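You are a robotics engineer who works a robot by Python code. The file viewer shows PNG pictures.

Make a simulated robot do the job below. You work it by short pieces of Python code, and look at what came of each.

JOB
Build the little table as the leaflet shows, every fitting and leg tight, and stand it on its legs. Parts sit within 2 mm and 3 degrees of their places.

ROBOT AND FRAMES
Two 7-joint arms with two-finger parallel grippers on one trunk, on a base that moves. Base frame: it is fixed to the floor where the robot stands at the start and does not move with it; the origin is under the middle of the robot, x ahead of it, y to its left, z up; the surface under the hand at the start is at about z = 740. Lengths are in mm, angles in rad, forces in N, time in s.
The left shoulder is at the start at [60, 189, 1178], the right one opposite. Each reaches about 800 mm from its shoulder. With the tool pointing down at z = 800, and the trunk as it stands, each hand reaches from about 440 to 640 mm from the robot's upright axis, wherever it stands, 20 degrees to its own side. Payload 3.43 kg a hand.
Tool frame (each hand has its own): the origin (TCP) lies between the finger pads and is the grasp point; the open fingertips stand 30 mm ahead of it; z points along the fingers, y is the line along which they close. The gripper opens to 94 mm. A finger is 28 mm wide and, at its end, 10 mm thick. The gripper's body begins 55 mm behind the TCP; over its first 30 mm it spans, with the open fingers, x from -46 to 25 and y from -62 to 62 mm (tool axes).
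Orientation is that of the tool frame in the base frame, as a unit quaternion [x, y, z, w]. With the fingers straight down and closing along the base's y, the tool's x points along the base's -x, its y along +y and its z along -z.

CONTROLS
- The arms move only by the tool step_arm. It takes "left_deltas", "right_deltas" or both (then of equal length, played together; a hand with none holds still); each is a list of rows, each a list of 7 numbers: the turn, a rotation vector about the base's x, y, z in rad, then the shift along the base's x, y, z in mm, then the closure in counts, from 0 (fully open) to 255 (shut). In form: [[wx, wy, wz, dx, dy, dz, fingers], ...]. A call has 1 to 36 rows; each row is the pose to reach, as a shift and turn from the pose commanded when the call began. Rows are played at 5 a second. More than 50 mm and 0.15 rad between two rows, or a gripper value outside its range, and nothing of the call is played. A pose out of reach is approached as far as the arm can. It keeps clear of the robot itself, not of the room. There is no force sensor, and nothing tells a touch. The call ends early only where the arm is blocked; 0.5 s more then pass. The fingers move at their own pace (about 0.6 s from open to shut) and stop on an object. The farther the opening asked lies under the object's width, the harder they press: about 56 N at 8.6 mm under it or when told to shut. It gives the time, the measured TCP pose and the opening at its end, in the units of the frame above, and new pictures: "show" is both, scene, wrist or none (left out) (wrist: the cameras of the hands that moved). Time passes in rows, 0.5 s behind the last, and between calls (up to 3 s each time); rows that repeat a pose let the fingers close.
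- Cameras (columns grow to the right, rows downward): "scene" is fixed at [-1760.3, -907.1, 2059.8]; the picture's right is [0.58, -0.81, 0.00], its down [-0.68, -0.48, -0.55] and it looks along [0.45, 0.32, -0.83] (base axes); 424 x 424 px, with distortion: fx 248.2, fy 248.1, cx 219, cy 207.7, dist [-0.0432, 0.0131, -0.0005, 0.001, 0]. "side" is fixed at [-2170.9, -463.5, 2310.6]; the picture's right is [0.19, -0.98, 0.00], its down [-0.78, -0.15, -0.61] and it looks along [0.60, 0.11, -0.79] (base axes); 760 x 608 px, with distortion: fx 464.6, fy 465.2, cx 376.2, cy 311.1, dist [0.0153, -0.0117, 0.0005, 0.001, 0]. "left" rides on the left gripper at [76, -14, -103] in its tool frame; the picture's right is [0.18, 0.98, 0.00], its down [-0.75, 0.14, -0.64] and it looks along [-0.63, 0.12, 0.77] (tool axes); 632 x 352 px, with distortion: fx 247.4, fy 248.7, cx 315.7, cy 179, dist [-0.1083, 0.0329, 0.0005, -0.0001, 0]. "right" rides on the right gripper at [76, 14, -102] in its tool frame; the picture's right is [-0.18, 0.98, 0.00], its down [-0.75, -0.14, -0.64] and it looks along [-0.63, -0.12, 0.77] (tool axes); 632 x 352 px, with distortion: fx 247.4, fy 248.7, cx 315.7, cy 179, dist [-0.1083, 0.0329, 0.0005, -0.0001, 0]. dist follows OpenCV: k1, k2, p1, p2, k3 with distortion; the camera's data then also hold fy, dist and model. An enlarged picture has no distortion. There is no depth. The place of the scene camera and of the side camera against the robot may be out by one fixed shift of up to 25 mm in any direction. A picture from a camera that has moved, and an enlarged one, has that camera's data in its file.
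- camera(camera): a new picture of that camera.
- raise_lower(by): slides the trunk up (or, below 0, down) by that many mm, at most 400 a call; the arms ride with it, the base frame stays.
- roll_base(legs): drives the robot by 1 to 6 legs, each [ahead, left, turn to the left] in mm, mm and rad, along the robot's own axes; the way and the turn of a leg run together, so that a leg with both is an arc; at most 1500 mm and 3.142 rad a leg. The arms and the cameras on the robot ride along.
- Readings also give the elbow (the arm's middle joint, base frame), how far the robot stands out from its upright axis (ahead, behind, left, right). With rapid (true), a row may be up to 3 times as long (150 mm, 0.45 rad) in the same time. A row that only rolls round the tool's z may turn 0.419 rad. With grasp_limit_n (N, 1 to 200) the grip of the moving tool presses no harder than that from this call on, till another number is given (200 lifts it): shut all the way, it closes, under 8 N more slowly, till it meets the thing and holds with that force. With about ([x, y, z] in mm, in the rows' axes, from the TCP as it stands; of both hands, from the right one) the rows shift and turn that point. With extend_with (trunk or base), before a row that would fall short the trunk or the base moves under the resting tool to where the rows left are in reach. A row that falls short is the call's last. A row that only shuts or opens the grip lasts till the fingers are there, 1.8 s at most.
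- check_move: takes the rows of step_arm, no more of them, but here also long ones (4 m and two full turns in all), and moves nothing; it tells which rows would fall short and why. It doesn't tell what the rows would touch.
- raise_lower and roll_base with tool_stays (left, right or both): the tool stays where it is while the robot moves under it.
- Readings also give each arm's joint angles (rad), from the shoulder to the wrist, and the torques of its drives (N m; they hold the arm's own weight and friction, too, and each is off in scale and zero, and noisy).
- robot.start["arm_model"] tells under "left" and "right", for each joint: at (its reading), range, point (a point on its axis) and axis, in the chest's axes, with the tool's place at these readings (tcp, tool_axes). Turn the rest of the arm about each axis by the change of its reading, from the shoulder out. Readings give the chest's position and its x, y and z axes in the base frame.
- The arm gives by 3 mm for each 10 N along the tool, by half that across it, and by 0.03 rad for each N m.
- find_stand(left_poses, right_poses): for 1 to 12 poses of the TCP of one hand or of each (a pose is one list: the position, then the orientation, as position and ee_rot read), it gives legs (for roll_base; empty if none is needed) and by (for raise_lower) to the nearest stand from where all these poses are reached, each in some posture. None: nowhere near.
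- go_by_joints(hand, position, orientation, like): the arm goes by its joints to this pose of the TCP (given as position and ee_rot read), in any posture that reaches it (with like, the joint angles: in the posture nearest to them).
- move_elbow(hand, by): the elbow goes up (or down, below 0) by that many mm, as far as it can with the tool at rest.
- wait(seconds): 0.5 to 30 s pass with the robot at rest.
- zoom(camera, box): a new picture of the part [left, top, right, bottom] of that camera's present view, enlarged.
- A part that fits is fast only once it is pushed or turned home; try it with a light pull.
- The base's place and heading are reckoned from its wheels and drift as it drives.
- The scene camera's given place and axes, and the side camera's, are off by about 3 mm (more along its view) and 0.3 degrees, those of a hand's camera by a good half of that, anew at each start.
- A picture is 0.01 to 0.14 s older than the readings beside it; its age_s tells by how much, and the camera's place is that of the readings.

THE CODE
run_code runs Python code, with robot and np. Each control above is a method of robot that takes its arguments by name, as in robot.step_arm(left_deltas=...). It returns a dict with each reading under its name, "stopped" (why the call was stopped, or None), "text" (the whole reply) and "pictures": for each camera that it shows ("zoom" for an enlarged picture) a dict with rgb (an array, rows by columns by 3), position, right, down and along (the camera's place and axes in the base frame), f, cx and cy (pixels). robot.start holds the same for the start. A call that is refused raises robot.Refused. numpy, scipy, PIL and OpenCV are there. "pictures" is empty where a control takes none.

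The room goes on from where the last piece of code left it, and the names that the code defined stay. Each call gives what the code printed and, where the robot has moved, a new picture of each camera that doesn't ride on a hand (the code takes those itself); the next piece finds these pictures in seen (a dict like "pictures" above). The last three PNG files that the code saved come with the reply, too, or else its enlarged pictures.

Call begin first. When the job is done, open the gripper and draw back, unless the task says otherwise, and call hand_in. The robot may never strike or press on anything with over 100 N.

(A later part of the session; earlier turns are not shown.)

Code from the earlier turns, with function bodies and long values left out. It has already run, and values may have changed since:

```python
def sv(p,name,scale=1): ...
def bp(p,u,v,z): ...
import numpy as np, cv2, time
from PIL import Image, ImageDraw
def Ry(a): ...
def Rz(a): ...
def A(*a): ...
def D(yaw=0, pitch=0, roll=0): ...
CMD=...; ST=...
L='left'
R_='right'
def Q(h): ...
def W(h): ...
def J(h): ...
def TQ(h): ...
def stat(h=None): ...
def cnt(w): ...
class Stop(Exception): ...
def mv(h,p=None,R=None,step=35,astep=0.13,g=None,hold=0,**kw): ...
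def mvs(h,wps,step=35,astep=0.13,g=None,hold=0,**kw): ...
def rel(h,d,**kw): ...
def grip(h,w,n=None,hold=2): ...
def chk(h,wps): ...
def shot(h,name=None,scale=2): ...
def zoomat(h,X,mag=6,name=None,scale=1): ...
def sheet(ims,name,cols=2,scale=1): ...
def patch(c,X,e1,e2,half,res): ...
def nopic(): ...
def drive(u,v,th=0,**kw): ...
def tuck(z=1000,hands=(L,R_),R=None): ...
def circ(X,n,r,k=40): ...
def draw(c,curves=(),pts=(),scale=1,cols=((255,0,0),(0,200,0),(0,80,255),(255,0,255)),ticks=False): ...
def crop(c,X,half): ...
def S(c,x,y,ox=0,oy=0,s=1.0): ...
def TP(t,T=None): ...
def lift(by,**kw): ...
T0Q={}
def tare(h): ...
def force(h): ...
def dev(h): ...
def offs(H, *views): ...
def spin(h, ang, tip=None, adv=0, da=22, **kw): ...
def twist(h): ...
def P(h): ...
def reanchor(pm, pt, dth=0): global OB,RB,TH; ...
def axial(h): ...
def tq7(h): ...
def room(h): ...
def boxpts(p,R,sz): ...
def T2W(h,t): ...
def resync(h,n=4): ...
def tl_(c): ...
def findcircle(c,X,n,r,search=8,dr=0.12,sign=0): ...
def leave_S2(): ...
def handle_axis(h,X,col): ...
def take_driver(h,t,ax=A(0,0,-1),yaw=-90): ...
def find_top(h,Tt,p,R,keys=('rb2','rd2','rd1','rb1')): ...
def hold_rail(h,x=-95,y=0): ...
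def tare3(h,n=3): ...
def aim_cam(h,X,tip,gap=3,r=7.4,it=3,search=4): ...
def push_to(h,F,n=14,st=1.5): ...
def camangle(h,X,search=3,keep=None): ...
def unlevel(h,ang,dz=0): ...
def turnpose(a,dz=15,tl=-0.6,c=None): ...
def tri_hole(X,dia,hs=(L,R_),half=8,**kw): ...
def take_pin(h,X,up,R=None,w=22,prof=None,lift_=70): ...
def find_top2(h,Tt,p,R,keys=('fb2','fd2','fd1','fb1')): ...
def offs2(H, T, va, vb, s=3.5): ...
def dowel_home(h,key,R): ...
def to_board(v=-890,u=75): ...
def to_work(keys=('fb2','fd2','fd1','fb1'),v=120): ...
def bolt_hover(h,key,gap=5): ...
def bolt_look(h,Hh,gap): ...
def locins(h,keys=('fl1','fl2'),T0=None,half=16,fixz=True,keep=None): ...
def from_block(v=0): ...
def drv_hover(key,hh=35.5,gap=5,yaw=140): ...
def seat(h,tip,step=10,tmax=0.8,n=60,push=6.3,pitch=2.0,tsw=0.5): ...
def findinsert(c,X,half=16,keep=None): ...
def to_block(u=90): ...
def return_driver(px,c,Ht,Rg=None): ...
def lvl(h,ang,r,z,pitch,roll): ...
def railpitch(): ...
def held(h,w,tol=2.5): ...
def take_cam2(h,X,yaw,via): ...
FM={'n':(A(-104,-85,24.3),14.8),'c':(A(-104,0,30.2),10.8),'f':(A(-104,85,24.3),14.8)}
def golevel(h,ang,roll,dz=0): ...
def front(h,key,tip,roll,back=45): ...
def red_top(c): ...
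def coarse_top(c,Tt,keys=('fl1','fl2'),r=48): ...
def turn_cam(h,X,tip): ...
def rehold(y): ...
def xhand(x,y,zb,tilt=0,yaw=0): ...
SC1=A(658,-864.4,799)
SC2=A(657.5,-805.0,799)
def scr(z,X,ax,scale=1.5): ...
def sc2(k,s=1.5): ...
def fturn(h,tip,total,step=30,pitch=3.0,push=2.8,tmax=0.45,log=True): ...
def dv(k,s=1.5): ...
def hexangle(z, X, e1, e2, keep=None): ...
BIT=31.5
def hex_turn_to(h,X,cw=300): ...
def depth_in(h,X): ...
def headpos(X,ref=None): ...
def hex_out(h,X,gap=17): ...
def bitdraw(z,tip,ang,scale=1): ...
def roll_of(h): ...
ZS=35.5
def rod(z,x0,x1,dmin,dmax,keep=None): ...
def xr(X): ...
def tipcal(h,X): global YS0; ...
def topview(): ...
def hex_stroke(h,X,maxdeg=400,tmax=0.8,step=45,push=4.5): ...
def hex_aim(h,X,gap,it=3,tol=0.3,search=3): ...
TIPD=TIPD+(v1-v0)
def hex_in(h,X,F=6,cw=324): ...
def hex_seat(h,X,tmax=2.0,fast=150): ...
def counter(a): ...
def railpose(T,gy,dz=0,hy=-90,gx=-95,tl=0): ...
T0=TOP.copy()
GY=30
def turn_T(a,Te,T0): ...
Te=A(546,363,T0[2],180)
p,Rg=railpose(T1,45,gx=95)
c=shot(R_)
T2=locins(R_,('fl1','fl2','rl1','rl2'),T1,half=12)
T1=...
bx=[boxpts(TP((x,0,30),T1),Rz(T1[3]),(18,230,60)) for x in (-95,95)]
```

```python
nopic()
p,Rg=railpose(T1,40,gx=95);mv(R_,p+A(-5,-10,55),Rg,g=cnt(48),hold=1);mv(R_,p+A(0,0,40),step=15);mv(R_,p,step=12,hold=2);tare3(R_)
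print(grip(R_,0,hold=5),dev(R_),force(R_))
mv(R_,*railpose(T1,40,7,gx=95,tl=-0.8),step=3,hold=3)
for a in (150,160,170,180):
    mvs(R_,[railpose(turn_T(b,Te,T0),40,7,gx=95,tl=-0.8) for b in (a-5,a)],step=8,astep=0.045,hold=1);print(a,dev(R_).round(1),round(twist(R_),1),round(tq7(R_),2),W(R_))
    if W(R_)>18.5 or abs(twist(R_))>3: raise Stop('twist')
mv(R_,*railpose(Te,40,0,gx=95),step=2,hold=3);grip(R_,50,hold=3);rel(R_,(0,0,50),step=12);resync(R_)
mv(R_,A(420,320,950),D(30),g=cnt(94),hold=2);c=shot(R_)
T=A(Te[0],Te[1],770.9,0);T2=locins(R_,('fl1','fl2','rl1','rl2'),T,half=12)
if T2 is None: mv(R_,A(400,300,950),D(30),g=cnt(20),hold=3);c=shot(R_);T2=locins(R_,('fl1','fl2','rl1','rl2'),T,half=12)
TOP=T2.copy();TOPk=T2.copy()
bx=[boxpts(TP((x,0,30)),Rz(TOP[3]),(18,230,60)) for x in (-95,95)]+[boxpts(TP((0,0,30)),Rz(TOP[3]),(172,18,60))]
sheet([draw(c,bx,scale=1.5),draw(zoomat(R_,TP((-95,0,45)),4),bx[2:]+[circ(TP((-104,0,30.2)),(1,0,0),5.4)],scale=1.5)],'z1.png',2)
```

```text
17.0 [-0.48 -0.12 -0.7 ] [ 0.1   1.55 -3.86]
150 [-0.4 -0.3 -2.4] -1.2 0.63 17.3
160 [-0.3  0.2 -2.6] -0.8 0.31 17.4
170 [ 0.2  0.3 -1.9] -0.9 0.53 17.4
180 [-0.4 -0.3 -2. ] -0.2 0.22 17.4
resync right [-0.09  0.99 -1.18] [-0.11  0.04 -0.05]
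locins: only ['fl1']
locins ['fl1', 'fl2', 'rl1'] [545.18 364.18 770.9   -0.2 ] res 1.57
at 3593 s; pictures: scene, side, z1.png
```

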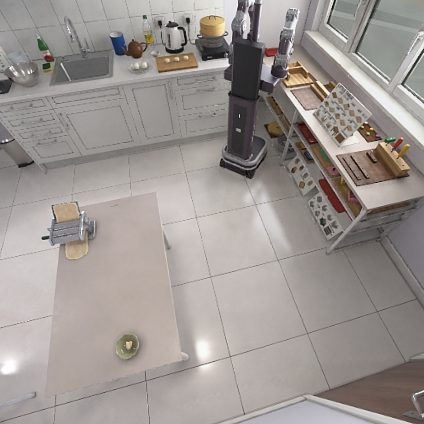

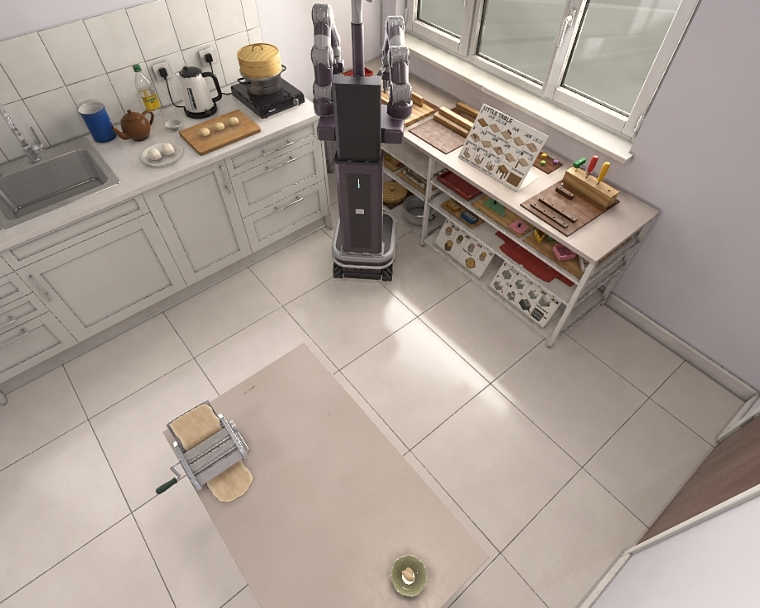

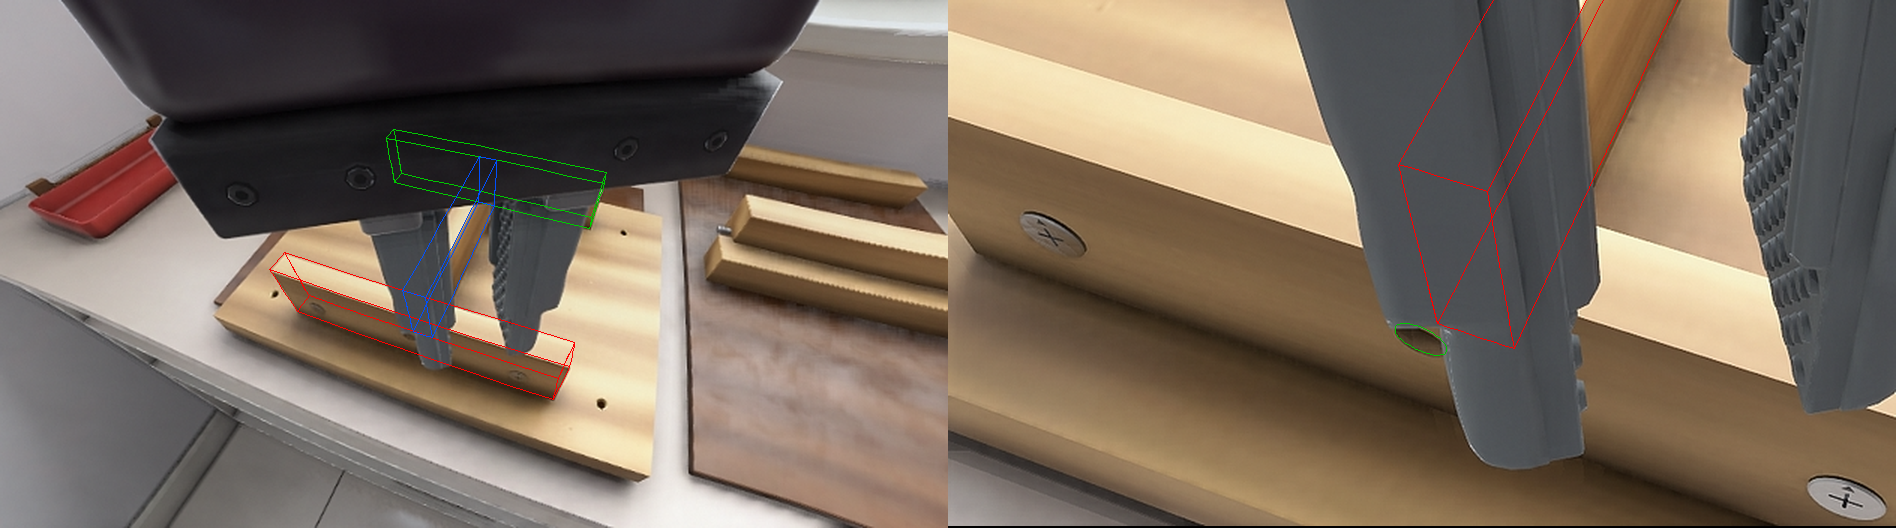

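```python
nopic()
mv(R_,TP((-70,-14,170)),D(TOP[3]),g=cnt(94),hold=2);za=zoomat(R_,TP((-95,0,45)),5)
im1=draw(za,bx[2:]+[circ(TP((-104,0,30.2)),(1,0,0),5.4)],scale=1.5)
tuck(1010);leave_S2();drive(40,-630,0);drive(85,-620,0)
mv(R_,A(600,-810,930),D(0),g=cnt(94),hold=2);c=shot(R_)
sheet([im1,draw(c,[],[SC1,SC2],scale=1.5)],'z1.png',2);stat()
```

```text
left p [ 396.51 -425.72 1010.1 ] err [ 0.14 -0.   -0.1 ] rerr [0. 0. 0.] w 26.3 q [ 0.02  0.03  0.26  2.34  0.    0.51 -0.02]
right p [ 601.28 -810.02  928.8 ] err [ 1.28 -0.02 -1.2 ] rerr [-0.17 -0.19 -0.26] w 94.2 q [ 0.    0.66  0.32  1.45 -0.01  0.7   0.01]
base [  87.16 -616.79   -0.  ] chest z 1133.1 t 3612.2
at 3612 s; pictures: scene, side, z1.png
```

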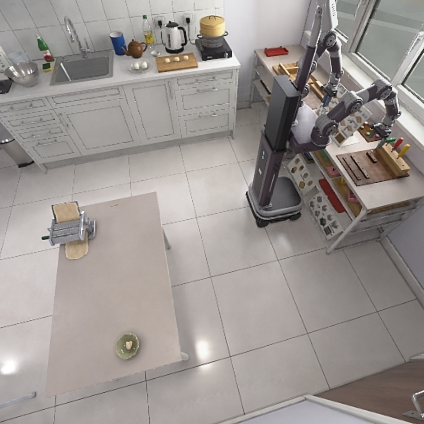

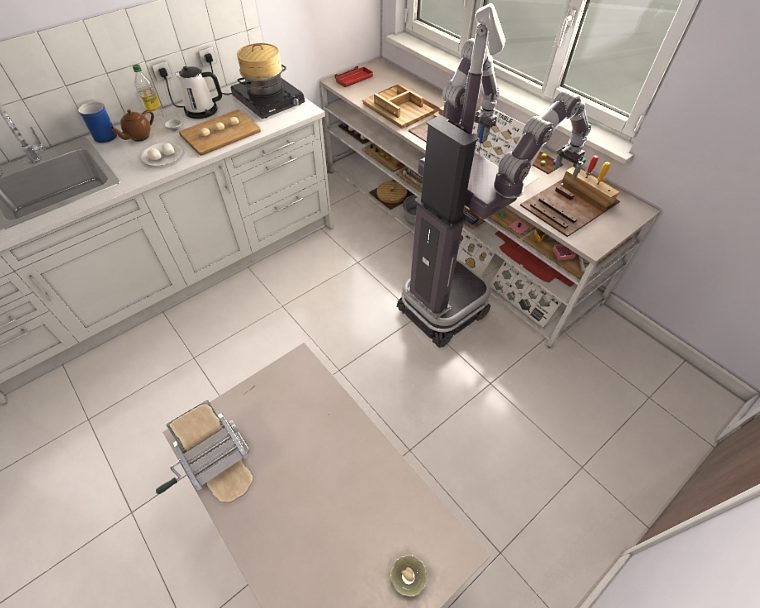

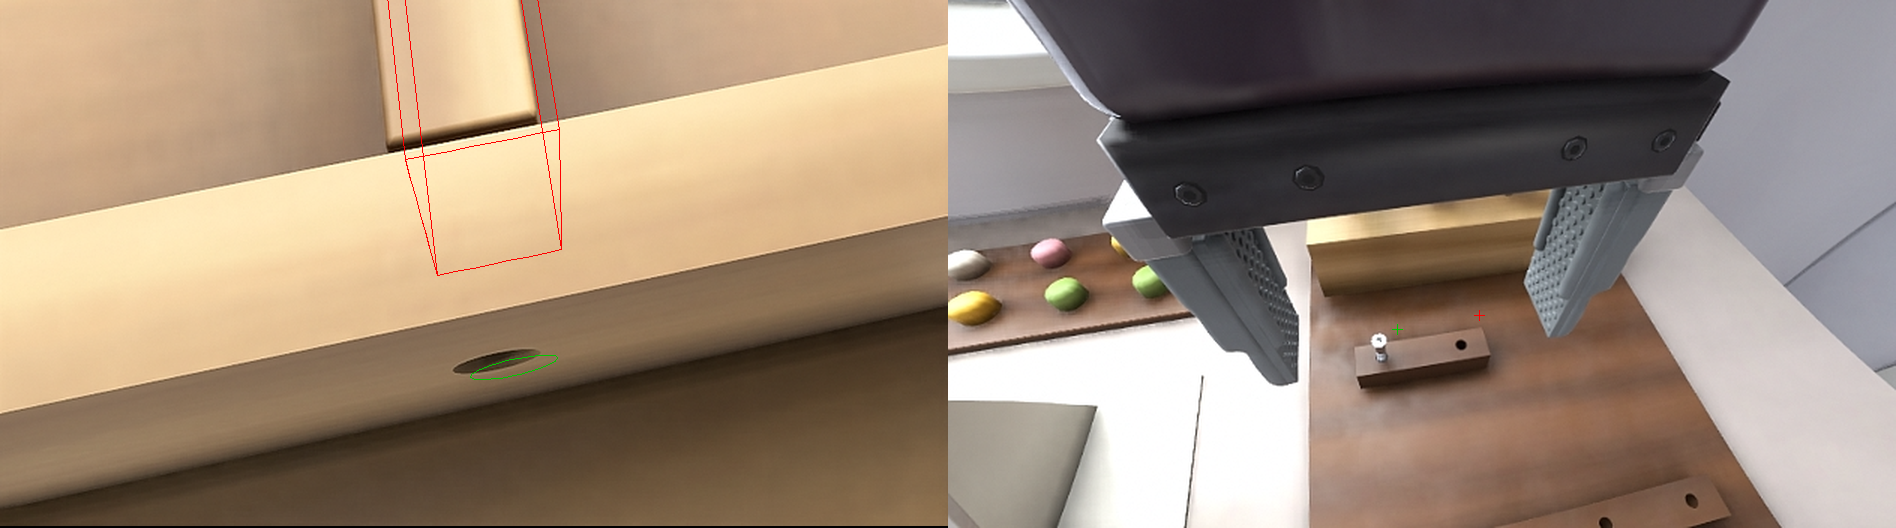

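```python
nopic()
X=bp(c,*S(c,1379,341,948,0,1.5)[1:],799);print(X);reanchor(X,SC2,0);resync(R_)
mv(R_,SC2+A(-15,0,70),D(0),g=cnt(30),hold=1)
mv(R_,SC2+A(0,0,45),D(0),hold=2);zb=zoomat(R_,SC2-A(0,0,10),6);Xb=findcircle(zb,SC2,(0,0,1),5.0,4,dr=0.05);print(Xb)
X=Xb[0];p=X+A(0,0,19)
mv(R_,p+A(0,0,8),D(0),g=cnt(22),step=8,hold=2);z=zoomat(R_,X,6);f=findcircle(z,X,(0,0,1),5.0,3,dr=0.05);print(f);X=f[0];p=X+A(0,0,19)
if f[2]<0.8: raise Stop('head?')
mv(R_,p,step=4,hold=2);z0=tl_(zoomat(R_,X,6));f=findcircle(z0,A(0,0,19),(0,0,1),5.0,3,dr=0.05);print(f)
tare(R_);print(grip(R_,0,hold=6),dev(R_),force(R_))
mvs(R_,[(p+A(0,0,28),None,4),(p+A(0,0,70),None,15)],hold=2);print(W(R_));z2=tl_(zoomat(R_,T2W(R_,(0,0,40)),5))
Hs=findcircle(z2,A(0,0,19),(0,0,1),5.0,3,dr=0.05);print(Hs)
sheet([scr(k,Hs[0],(0,0,1)) for k in (z0,z2)],'z1.png',2)
```

```text
[ 651.29 -791.17  799.  ]
reanchor [  6.21 -13.83] 0 base [  93.37 -630.62   -0.  ]
resync right [ 1.64 -0.4  -0.85] [-0.17 -0.19 -0.26]
(array([ 660.22, -802.62,  799.  ]), np.float64(10.090412033732159), np.float64(1.2488240557595502))
(array([ 659.03, -802.63,  799.  ]), np.float64(10.044070590790795), np.float64(1.2266899685551376))
(array([-0.75, -0.4 , 19.  ]), np.float64(10.185531386869592), np.float64(1.167043368285214))
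7.9 [ 2.13  0.32 -1.5 ] [ 1.13 -0.1  -0.27]
7.9
(array([-0.62, -0.03, 19.  ]), np.float64(10.2925839241714), np.float64(0.5894484999435131))
at 3623 s; pictures: scene, side, z1.png
```

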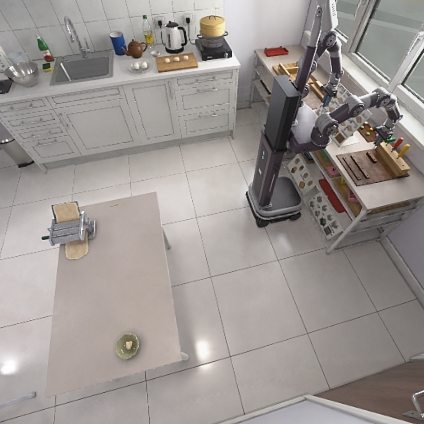

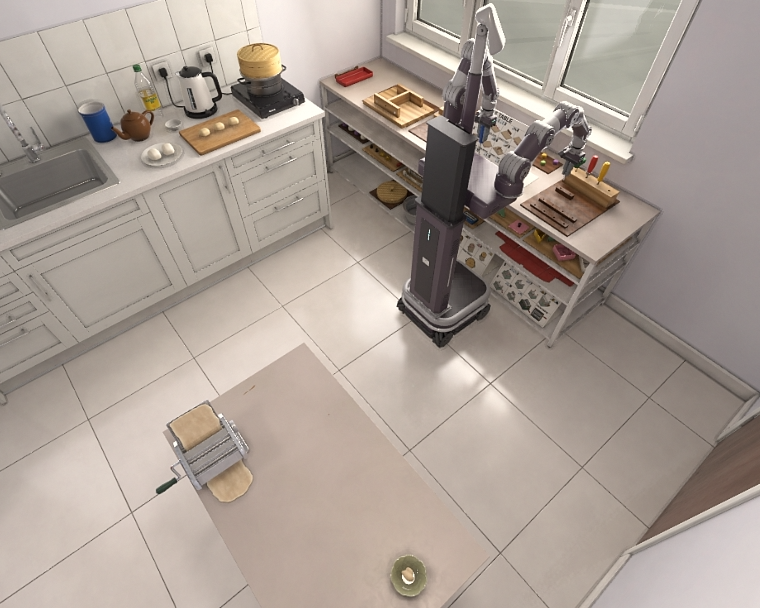

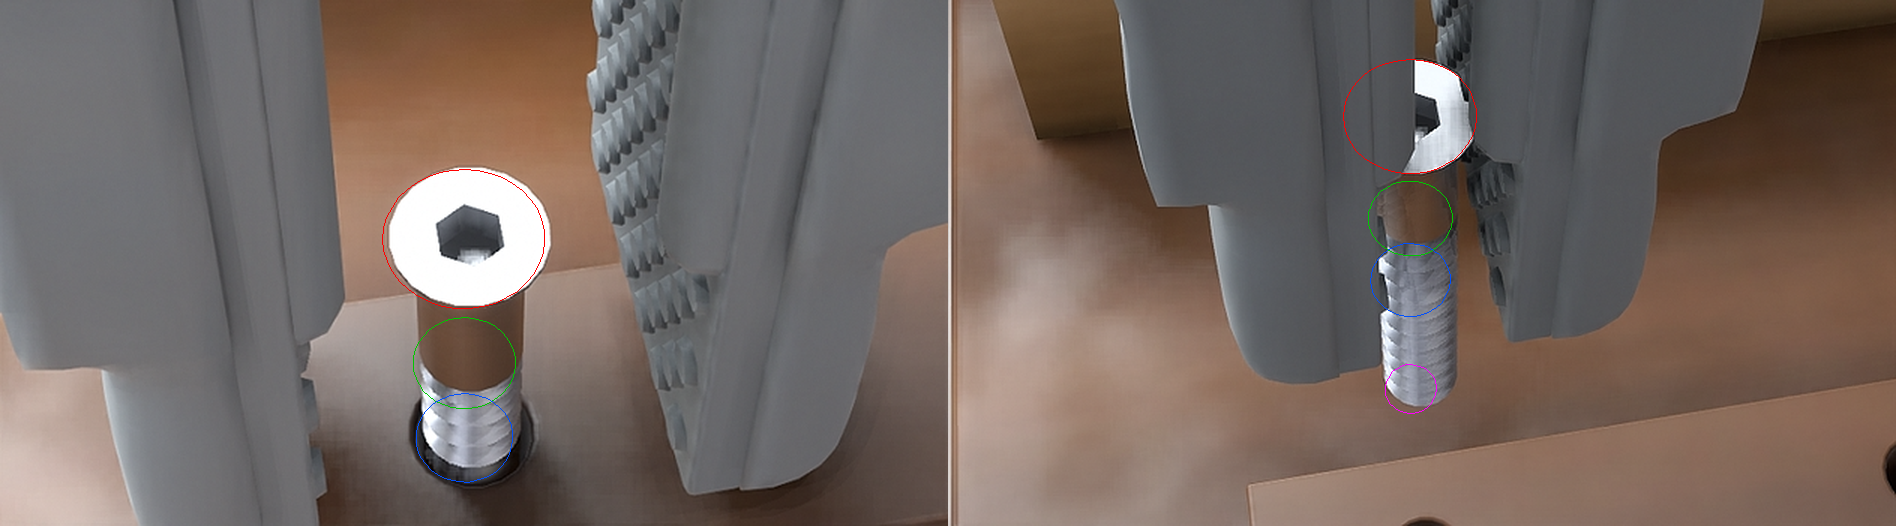

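```python
nopic()
SCT=A(-0.6,-1.0,66.5)
mv(R_,A(560,-810,950),step=25);tuck(1010);drive(10,-630,0);drive(5,-30,0);drive(5,-30,np.pi/4);drive(10,10,np.pi/4);held(R_,8,1)
mv(R_,A(410,290,950),D(30),hold=2);resync(R_);mv(R_,A(410,290,950),D(30),hold=2);c=shot(R_)
T=coarse_top(c,TOPk);T=locins(R_,('fl1','fl2','rl1'),T,half=12);reanchor(T,TOPk,T[3]-TOPk[3]);TOP=TOPk.copy()
sv(c,'z1.png',1.5)
```

```text
resync right [ 0.11 -0.3  -0.97] [-0.02  0.02  0.46]
coarse (np.float64(0.27297887208030613), array([547.18, 354.18, 770.9 ,  -0.2 ]))
locins ['fl1', 'fl2', 'rl1'] [547.46 355.94 770.9   -0.23] res 1.57
reanchor [-2.28  8.24] -0.03 base [ 9.45 16.93  0.78]
at 3644 s; pictures: scene, side, z1.png
```

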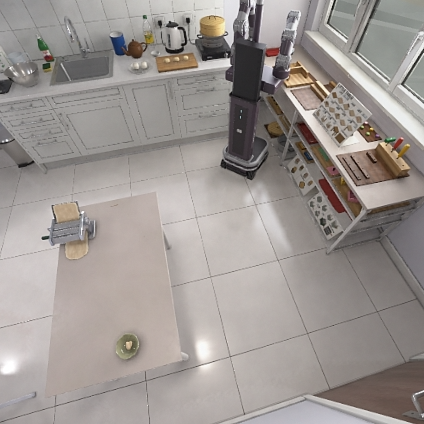

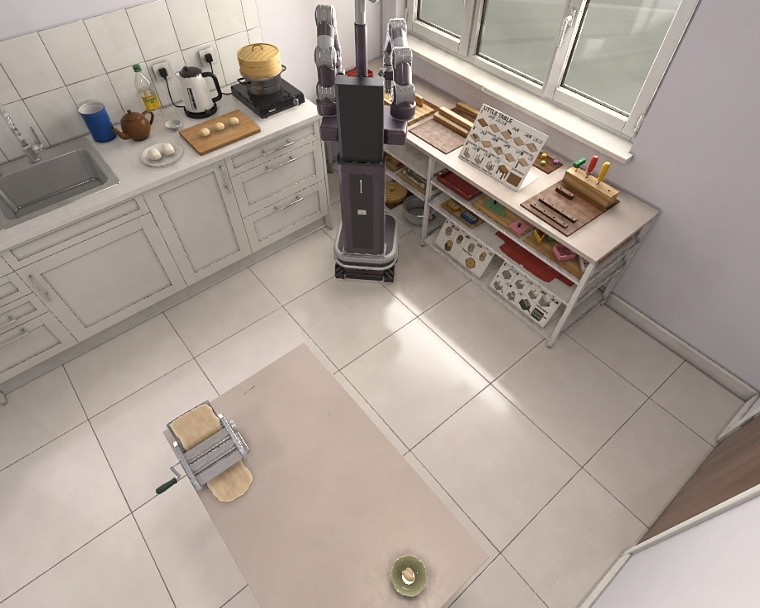

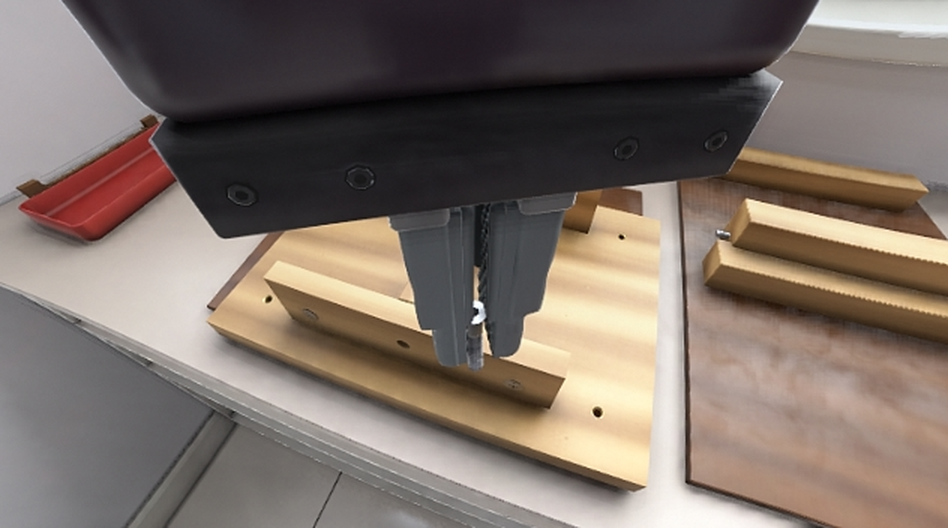

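```python
nopic()
tuck(1010);drive(0,36,0.8)
mv(R_,A(410,315,950),D(30),hold=2);resync(R_);mv(R_,A(410,315,950),D(30),hold=2)
T=locins(R_,('fl1','fl2','rl1'),TOP,half=16);reanchor(T,TOPk,T[3]-TOPk[3])
mv(L,A(200,480,1040),D(20));mv(L,A(320,530,1000),Rz(35)@Ry(-14)@Rz(-35)@D(-30),hold=1);resync(L)
golevel(R_,62,90);held(R_,8,1)
front(R_,'c',SCT,90,back=25);held(R_,8,1)
Xc=TP(FM['c'][0]);ax=Rz(TOP[3])[:,0]
mv(R_,Xc+A(0,1.5,1.2)-ax*12-CMD[R_][1]@SCT,step=6,hold=2)
z=zoomat(R_,T2W(R_,(0,0,48)),5);z2=zoomat(L,Xc-ax*15,6)
sheet([sc2(z,2),sc2(z2,2)],'z1.png',1);stat()
```

```text
resync right [-0.64 -0.51 -0.55] [-0.    0.29 -0.08]
locins ['fl1', 'fl2', 'rl1'] [546.51 363.52 770.9   -0.14] res 0.46
reanchor [-1.33  0.66] 0.07 base [-5.91 36.72  0.8 ]
resync left [ 0.87  0.09 -0.93] [0.16 0.13 0.14]
left p [319.43 530.62 998.8 ] err [-1.44  0.52 -0.28] rerr [-0.19 -0.32  0.  ] w 26.3 q [-0.14  0.76 -0.04  1.52  0.02  0.65 -1.19]
right p [361.8  367.32 803.6 ] err [-0.89  0.4   0.3 ] rerr [-0.2   0.35 -0.17] w 8.2 q [-0.81  1.42  0.76  0.49  1.61 -1.59  1.11]
base [-5.91 36.72  0.8 ] chest z 1126.9 t 3671.6
at 3672 s; pictures: scene, side, z1.png
```

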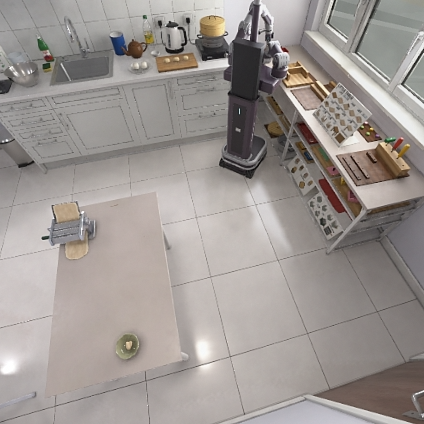

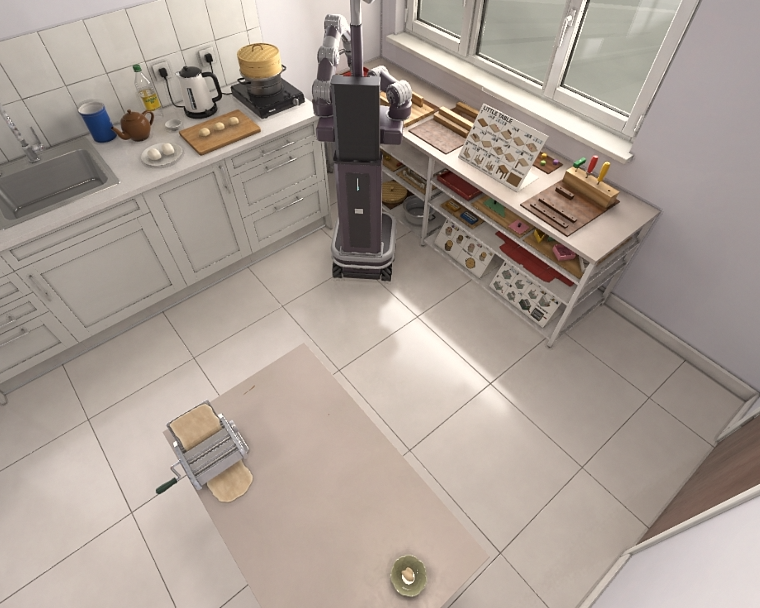

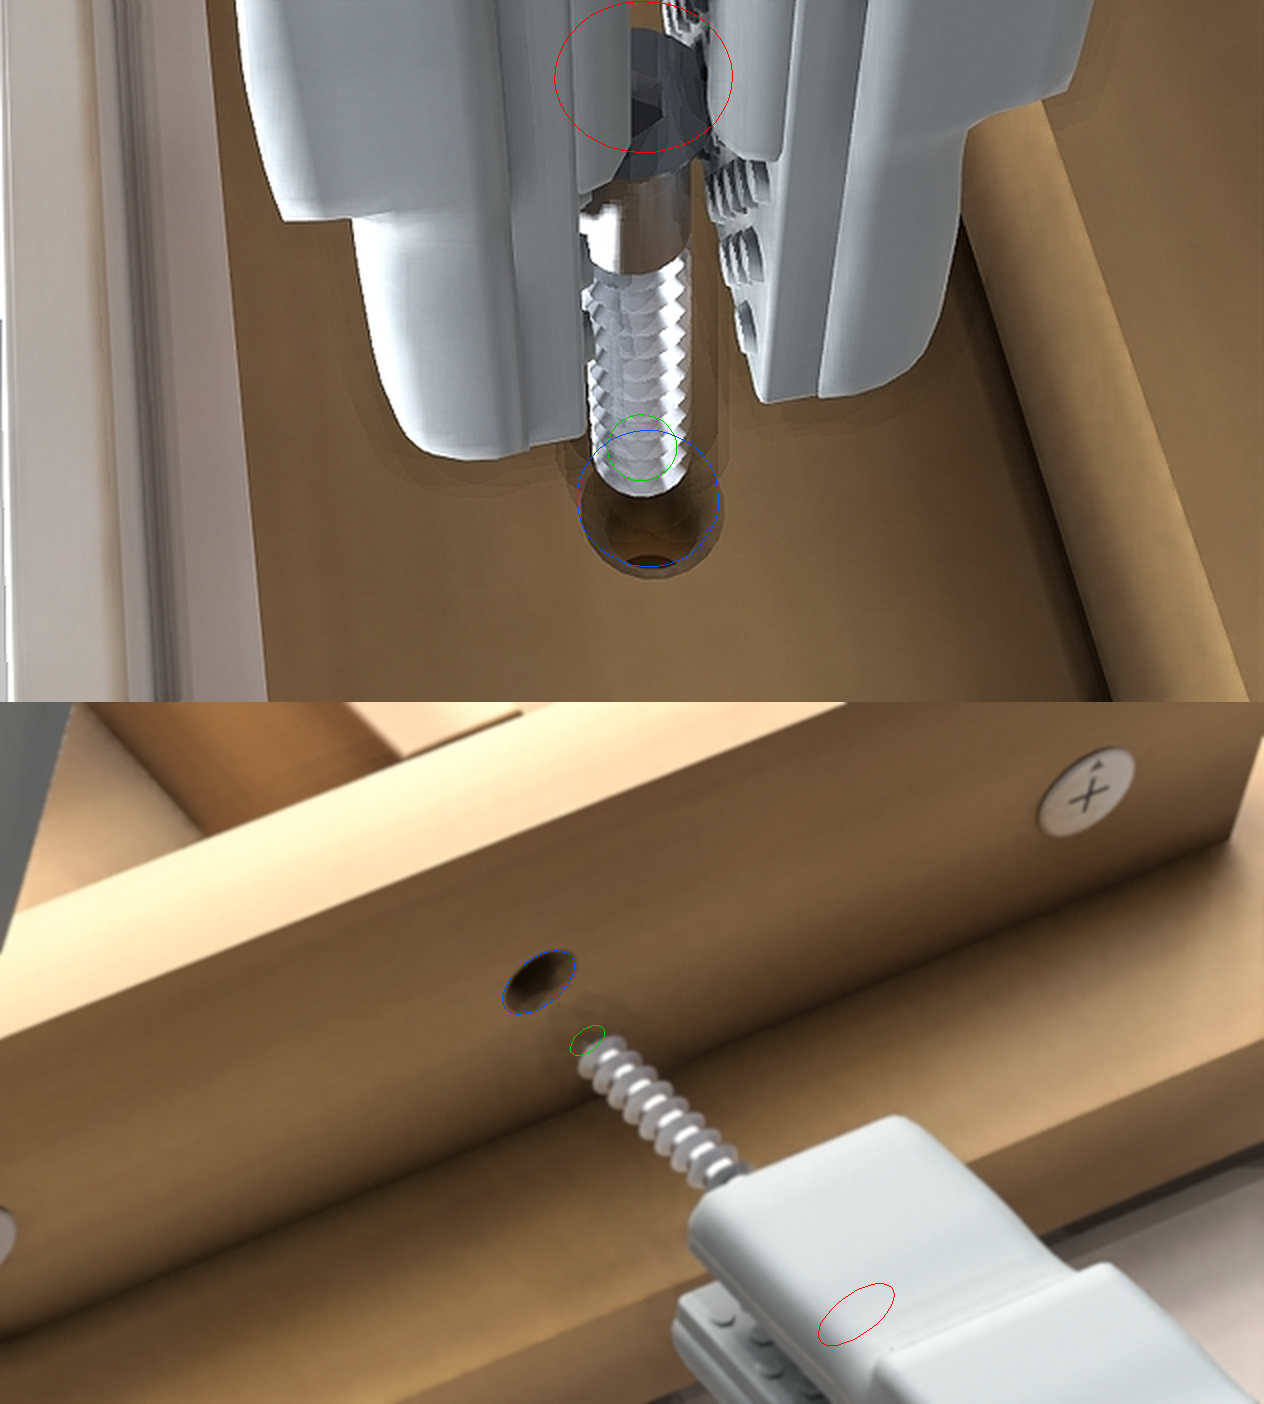

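```python
nopic()
d,res=offs(Xc,(S(z,641,463,0,0,2),S(z,652,509,0,0,2)),(S(z2,591,1048,0,704,2),S(z2,539,982,0,704,2)));print(d,res)
rel(R_,-d-ax*3,step=4,hold=2)
z=zoomat(R_,Xc,6);z2=zoomat(L,Xc,6);ims=[sc2(z),sc2(z2)]
p0=CMD[R_][0]+ax*3;tare3(R_)
for s in (0,2,4,6,8,11,14,17,19,20.5,22,23.5,25):
    mv(R_,p0+ax*s,step=3,hold=1);a=axial(R_);print(s,np.round(a,1),dev(R_),W(R_))
    if a[0]>5 or a[1]>3.2: break
if s>=18:
    tipS=A(-0.6,-0.1,19)
    spin(R_,-200,tipS);print(room(R_),axial(R_),W(R_),(P(R_)-Xc)@ax);T0Q[R_][6]=TQ(R_)[6]
    fturn(R_,tipS,280,tmax=0.6);print(room(R_),W(R_))
z=zoomat(R_,Xc,6);z2=zoomat(L,Xc,6);sheet(ims+[sc2(z),sc2(z2)],'z1.png',2)
```

```text
[-13.77   2.25   1.38] [0.02, 0.02]
0 [ 1.5 -0.3] [ 0.27 -0.9   0.58] 8.2
2 [ 0.2 -1.3] [ 1.25 -0.39  0.78] 8.2
4 [ 1.  -0.5] [0.54 0.58 0.48] 8.2
6 [1.6 0.5] [-0.49 -0.56  1.18] 8.2
8 [1.8 0.6] [-0.62  0.96  0.58] 8.2
11 [1.4 0.5] [-0.52  0.2  -0.62] 8.2
14 [-0.3 -0.6] [0.59 0.56 0.38] 8.2
17 [4.4 2.1] [-2.15 -0.43  0.48] 8.2
19 [1.8 1.1] [-1.12 -0.98 -0.12] 8.2
20.5 [5.6 2.4] [-2.4  -0.76 -0.12] 8.2
(np.float64(290.08853167473586), np.float64(36.49741154983344)) (3.55616087664672, 1.7555399558481515) 8.2 -45.98734143004837
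30:0.16/5N/-45.9 60:0.20/5N/-45.6 90:0.23/5N/-45.2 120:0.23/5N/-43.3 150:0.17/7N/-42.9 180:0.18/7N/-43.3 210:0.27/5N/-42.2 240:0.25/5N/-41.4 270:0.23/8N/-40.9 280:0.20/9N/-42.6
(np.float64(24.006931615981497), np.float64(302.5790116085878)) 8.4
at 3696 s; pictures: scene, side, z1.png
```

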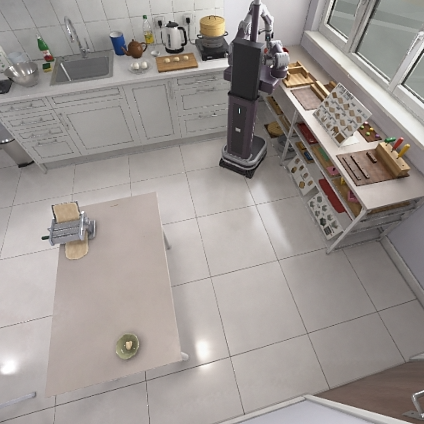

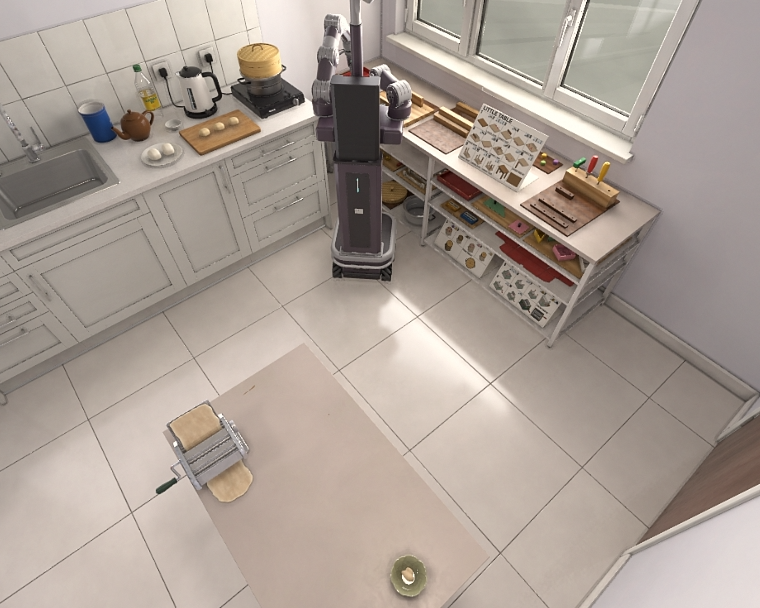

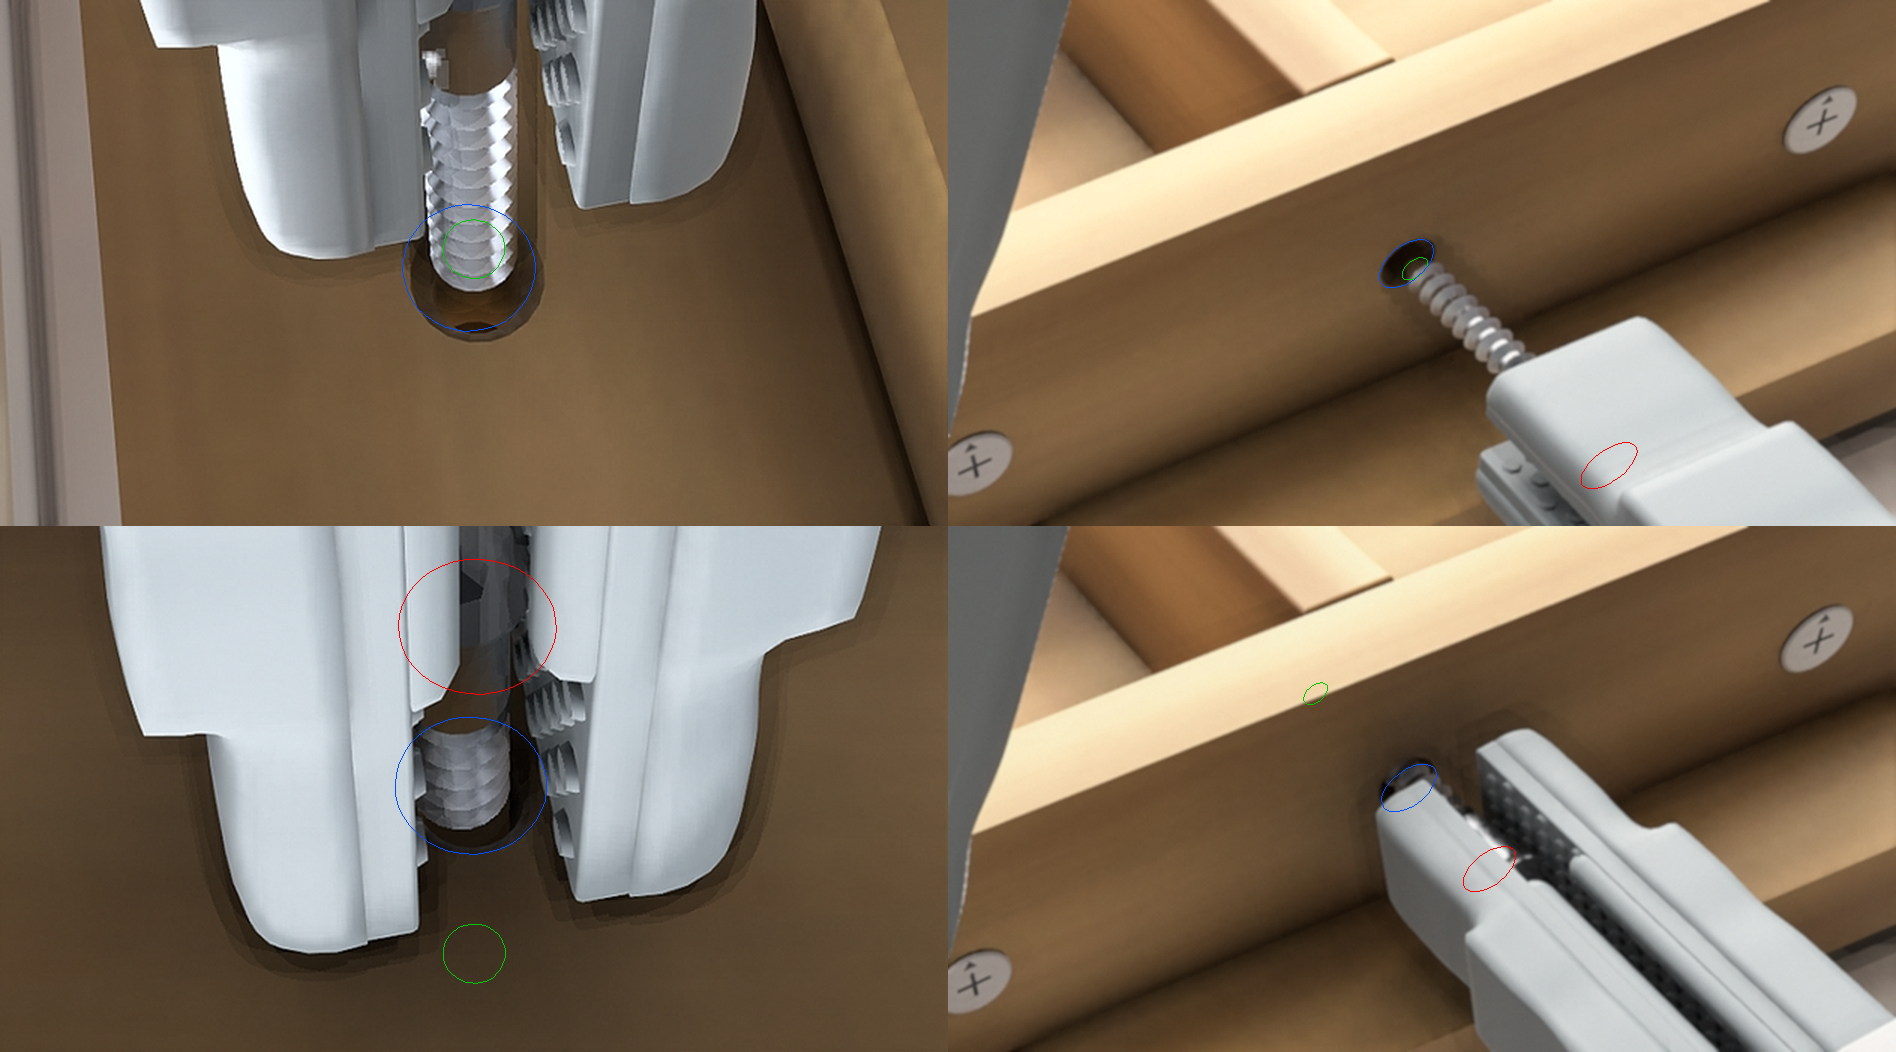

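```python
nopic()
for i in range(4):
    rel(R_,-ax*1.6,hold=1);print(np.round(axial(R_),1),round((P(R_)-Xc)@ax,1))
rel(R_,ax*2.5,hold=1);grip(R_,26,hold=3);rel(R_,-ax*22,step=8,hold=2)
z=zoomat(R_,Xc-ax*20,5);z2=zoomat(L,Xc-ax*15,6)
Xs=Xc-ax*27
fa=findcircle(z,Xs,ax,5,4,dr=0.06);fb=findcircle(z2,Xs,ax,5,5,dr=0.06);print(fa,fb)
sheet([draw(k,[circ(Xs,ax,5),circ(Xc,ax,5.4)],scale=1.5) for k in (z,z2)],'z1.png',2)
```

```text
[1.6 1.9] -42.6
[-0.2  0.3] -42.6
[-1.9 -1.2] -42.7
[-8.5 -2.8] -42.7
(array([414.18, 364.76, 799.64]), np.float64(10.05224126202927), np.float64(1.2801515617430816)) (array([414.17, 363.1 , 800.32]), np.float64(10.53778679815981), np.float64(0.6474695215479251))
at 3700 s; pictures: scene, side, z1.png
```

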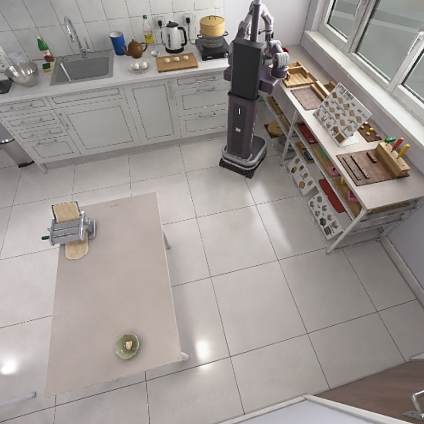

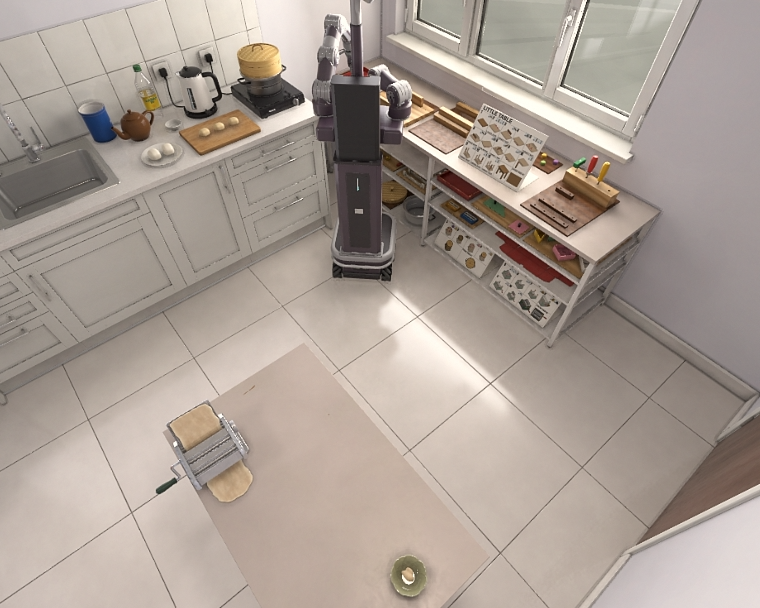

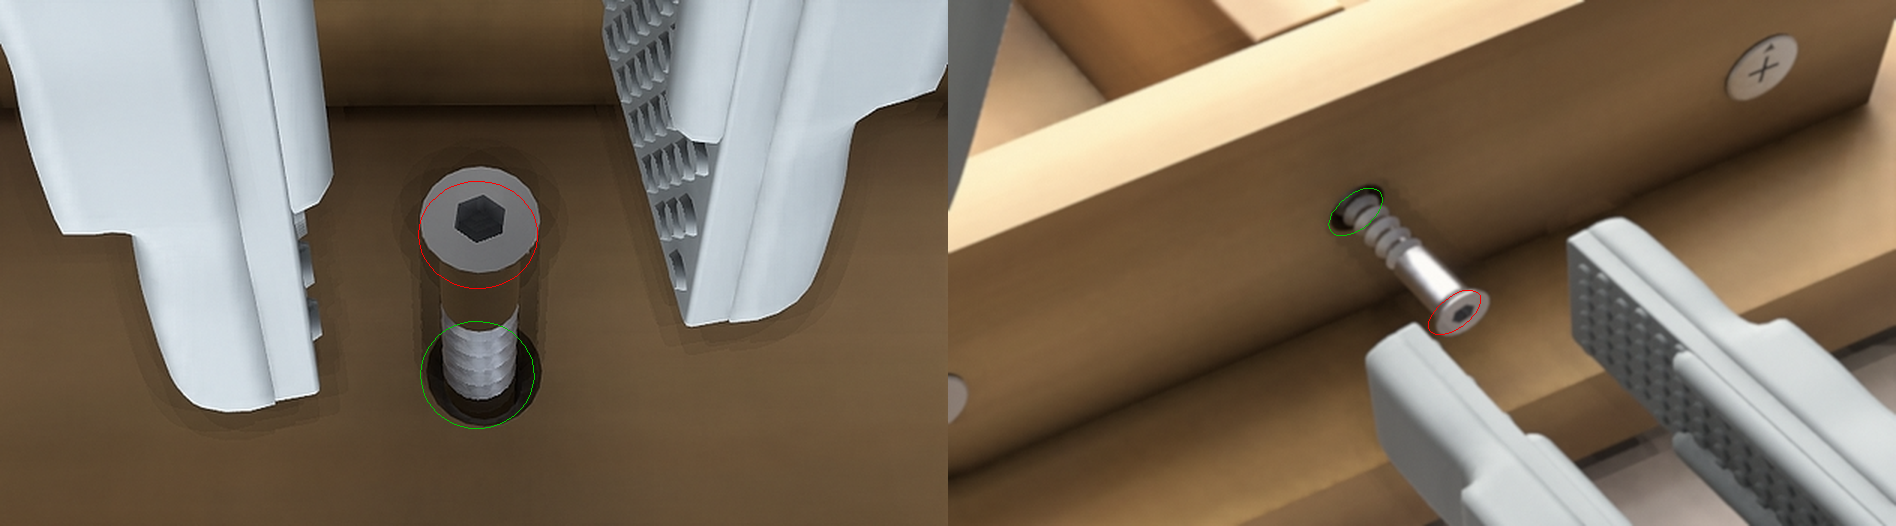

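```python
nopic()
mv(L,A(230,500,1030),D(10));unlevel(R_,62)
RX=D(TOP[3]);mv(R_,TP((-66,-10,140)),RX,g=cnt(60),hold=2);resync(R_);mv(R_,TP((-66,0,100)),RX,g=cnt(44),hold=2)
z=tl_(zoomat(R_,TP((-80,0,60)),4));ZS0=ZS;ZS=40.3;b=rod(z,8,18,17,18.5) if False else None;ZS=ZS0
mv(R_,TP((-66,0.5,66)),RX,step=10,hold=2);tare(R_);print(grip(R_,0,hold=6),dev(R_),force(R_))
golevel(L,22,-90,dz=20);resync(L)
Xs=Xc-ax*29
front(L,'c',TIPD,-90,back=29+22);stat()
z=zoomat(L,Xs,6);Xs,dd,q=findcircle(z,Xs,ax,5,5,dr=0.05);print(Xs-Xc,dd,q,hexangle(z,Xs,Q(L)[:,0],Q(L)[:,1]))
mv(L,Xs-ax*17-CMD[L][1]@TIPD,step=6,hold=2)
zw=zoomat(L,T2W(L,TIPD),6);a=crop(tl_(zw),TIPD,(60,70))
def topview(off=7):
    z=tl_(zoomat(R_,Xc-ax*(off-2),6 if off<10 else 4));half=14 if off<10 else 20;res=half/233;im,ok,s=patch(z,A(xr(Xc)+off,0,ZS),A(0,-1,0),A(1,0,0),half,res)
    I=Image.fromarray(im);dd=ImageDraw.Draw(I)
    for k in range(-half,half+1): dd.line([(k+half)/res,0,(k+half)/res,6 if k else 25],fill=(255,255,0));dd.line([0,(k+half)/res,6 if k+off else 25,(k+half)/res],fill=(255,255,0))
    y=(xr(Xs)-xr(Xc)+half-off)/res;dd.line([0,y,25,y],fill=(255,0,0));return np.array(I)
sheet([bitdraw(a,TIPD,BIT,5),topview(15)],'z1.png',2)
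```

```text
resync right [0.8  0.69 0.18] [-0.28 -0.23  0.01]
17.2 [ 0.48  0.7  -0.3 ] [ 2.39  1.25 -1.37]
resync left [-0.65  0.79  0.07] [ 0.08 -0.04  0.46]
left p [254.8  368.11 801.  ] err [-1.08  0.71 -0.01] rerr [-0.09  0.21  0.01] w 26.3 q [ 0.02  1.04  1.21  1.12 -0.83 -1.72  1.41]
right p [479.72 365.25 836.6 ] err [ 0.54  0.34 -0.3 ] rerr [-0.57 -0.11  0.12] w 17.2 q [-0.14  1.26 -0.21  1.34 -0.01  0.76  0.95]
base [-5.98 36.8   0.8 ] chest z 1118.7 t 3732.4
[-29.    -0.4    0.09] 10.100034558088002 1.1145377271381758 (np.float32(38.926888), np.float32(0.7280151))
at 3733 s; pictures: scene, side, z1.png
```

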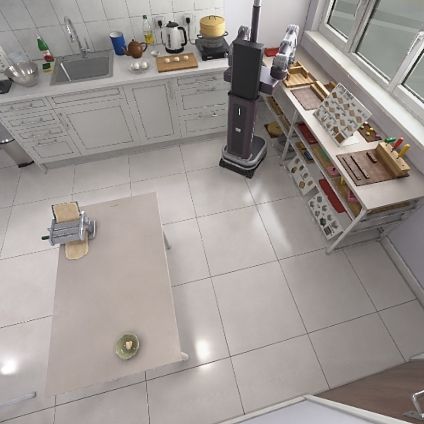

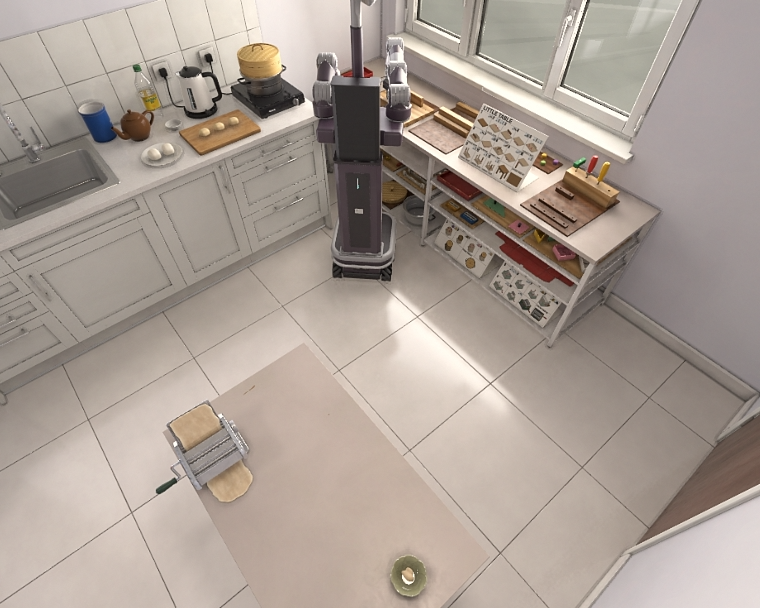

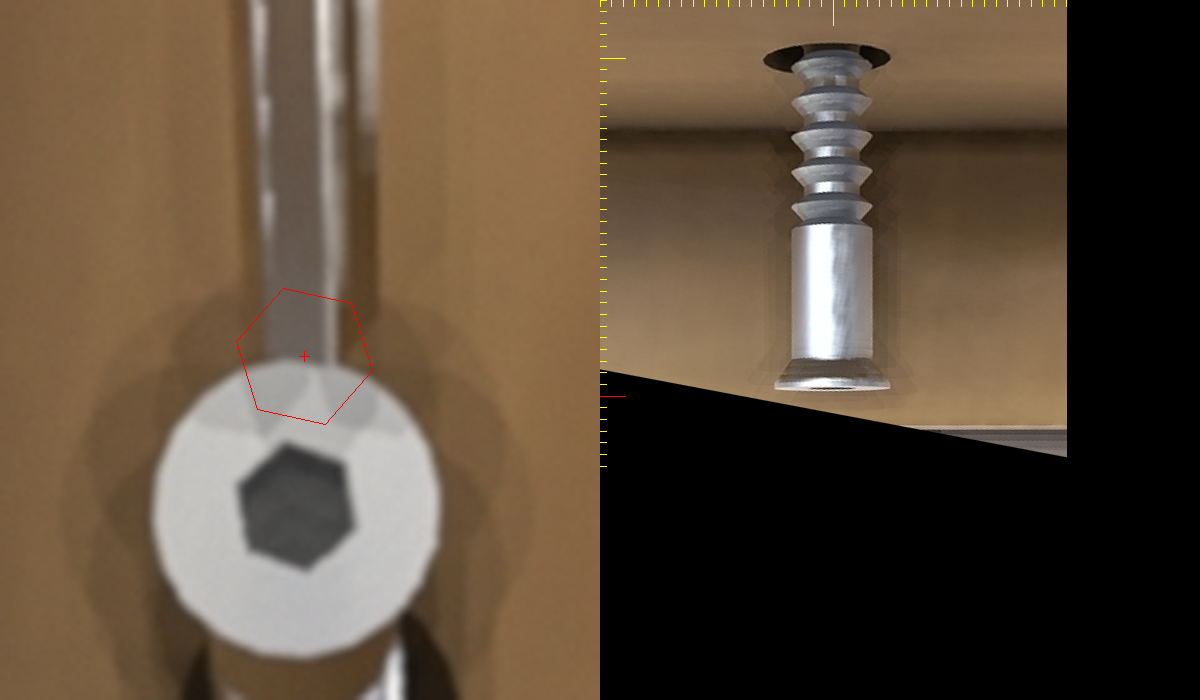

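```python
nopic()
Xs=Xs+ax*0.7;ims=[]
for g in (12,8):
    mv(L,Xs-ax*g-CMD[L][1]@TIPD,step=4,hold=2);zw=zoomat(L,T2W(L,TIPD),6);a=crop(tl_(zw),TIPD,(60,70));ims.append(bitdraw(a,TIPD,BIT,5))
sheet(ims,'z1.png',2)
```

```text
at 3735 s; pictures: scene, side, z1.png
```

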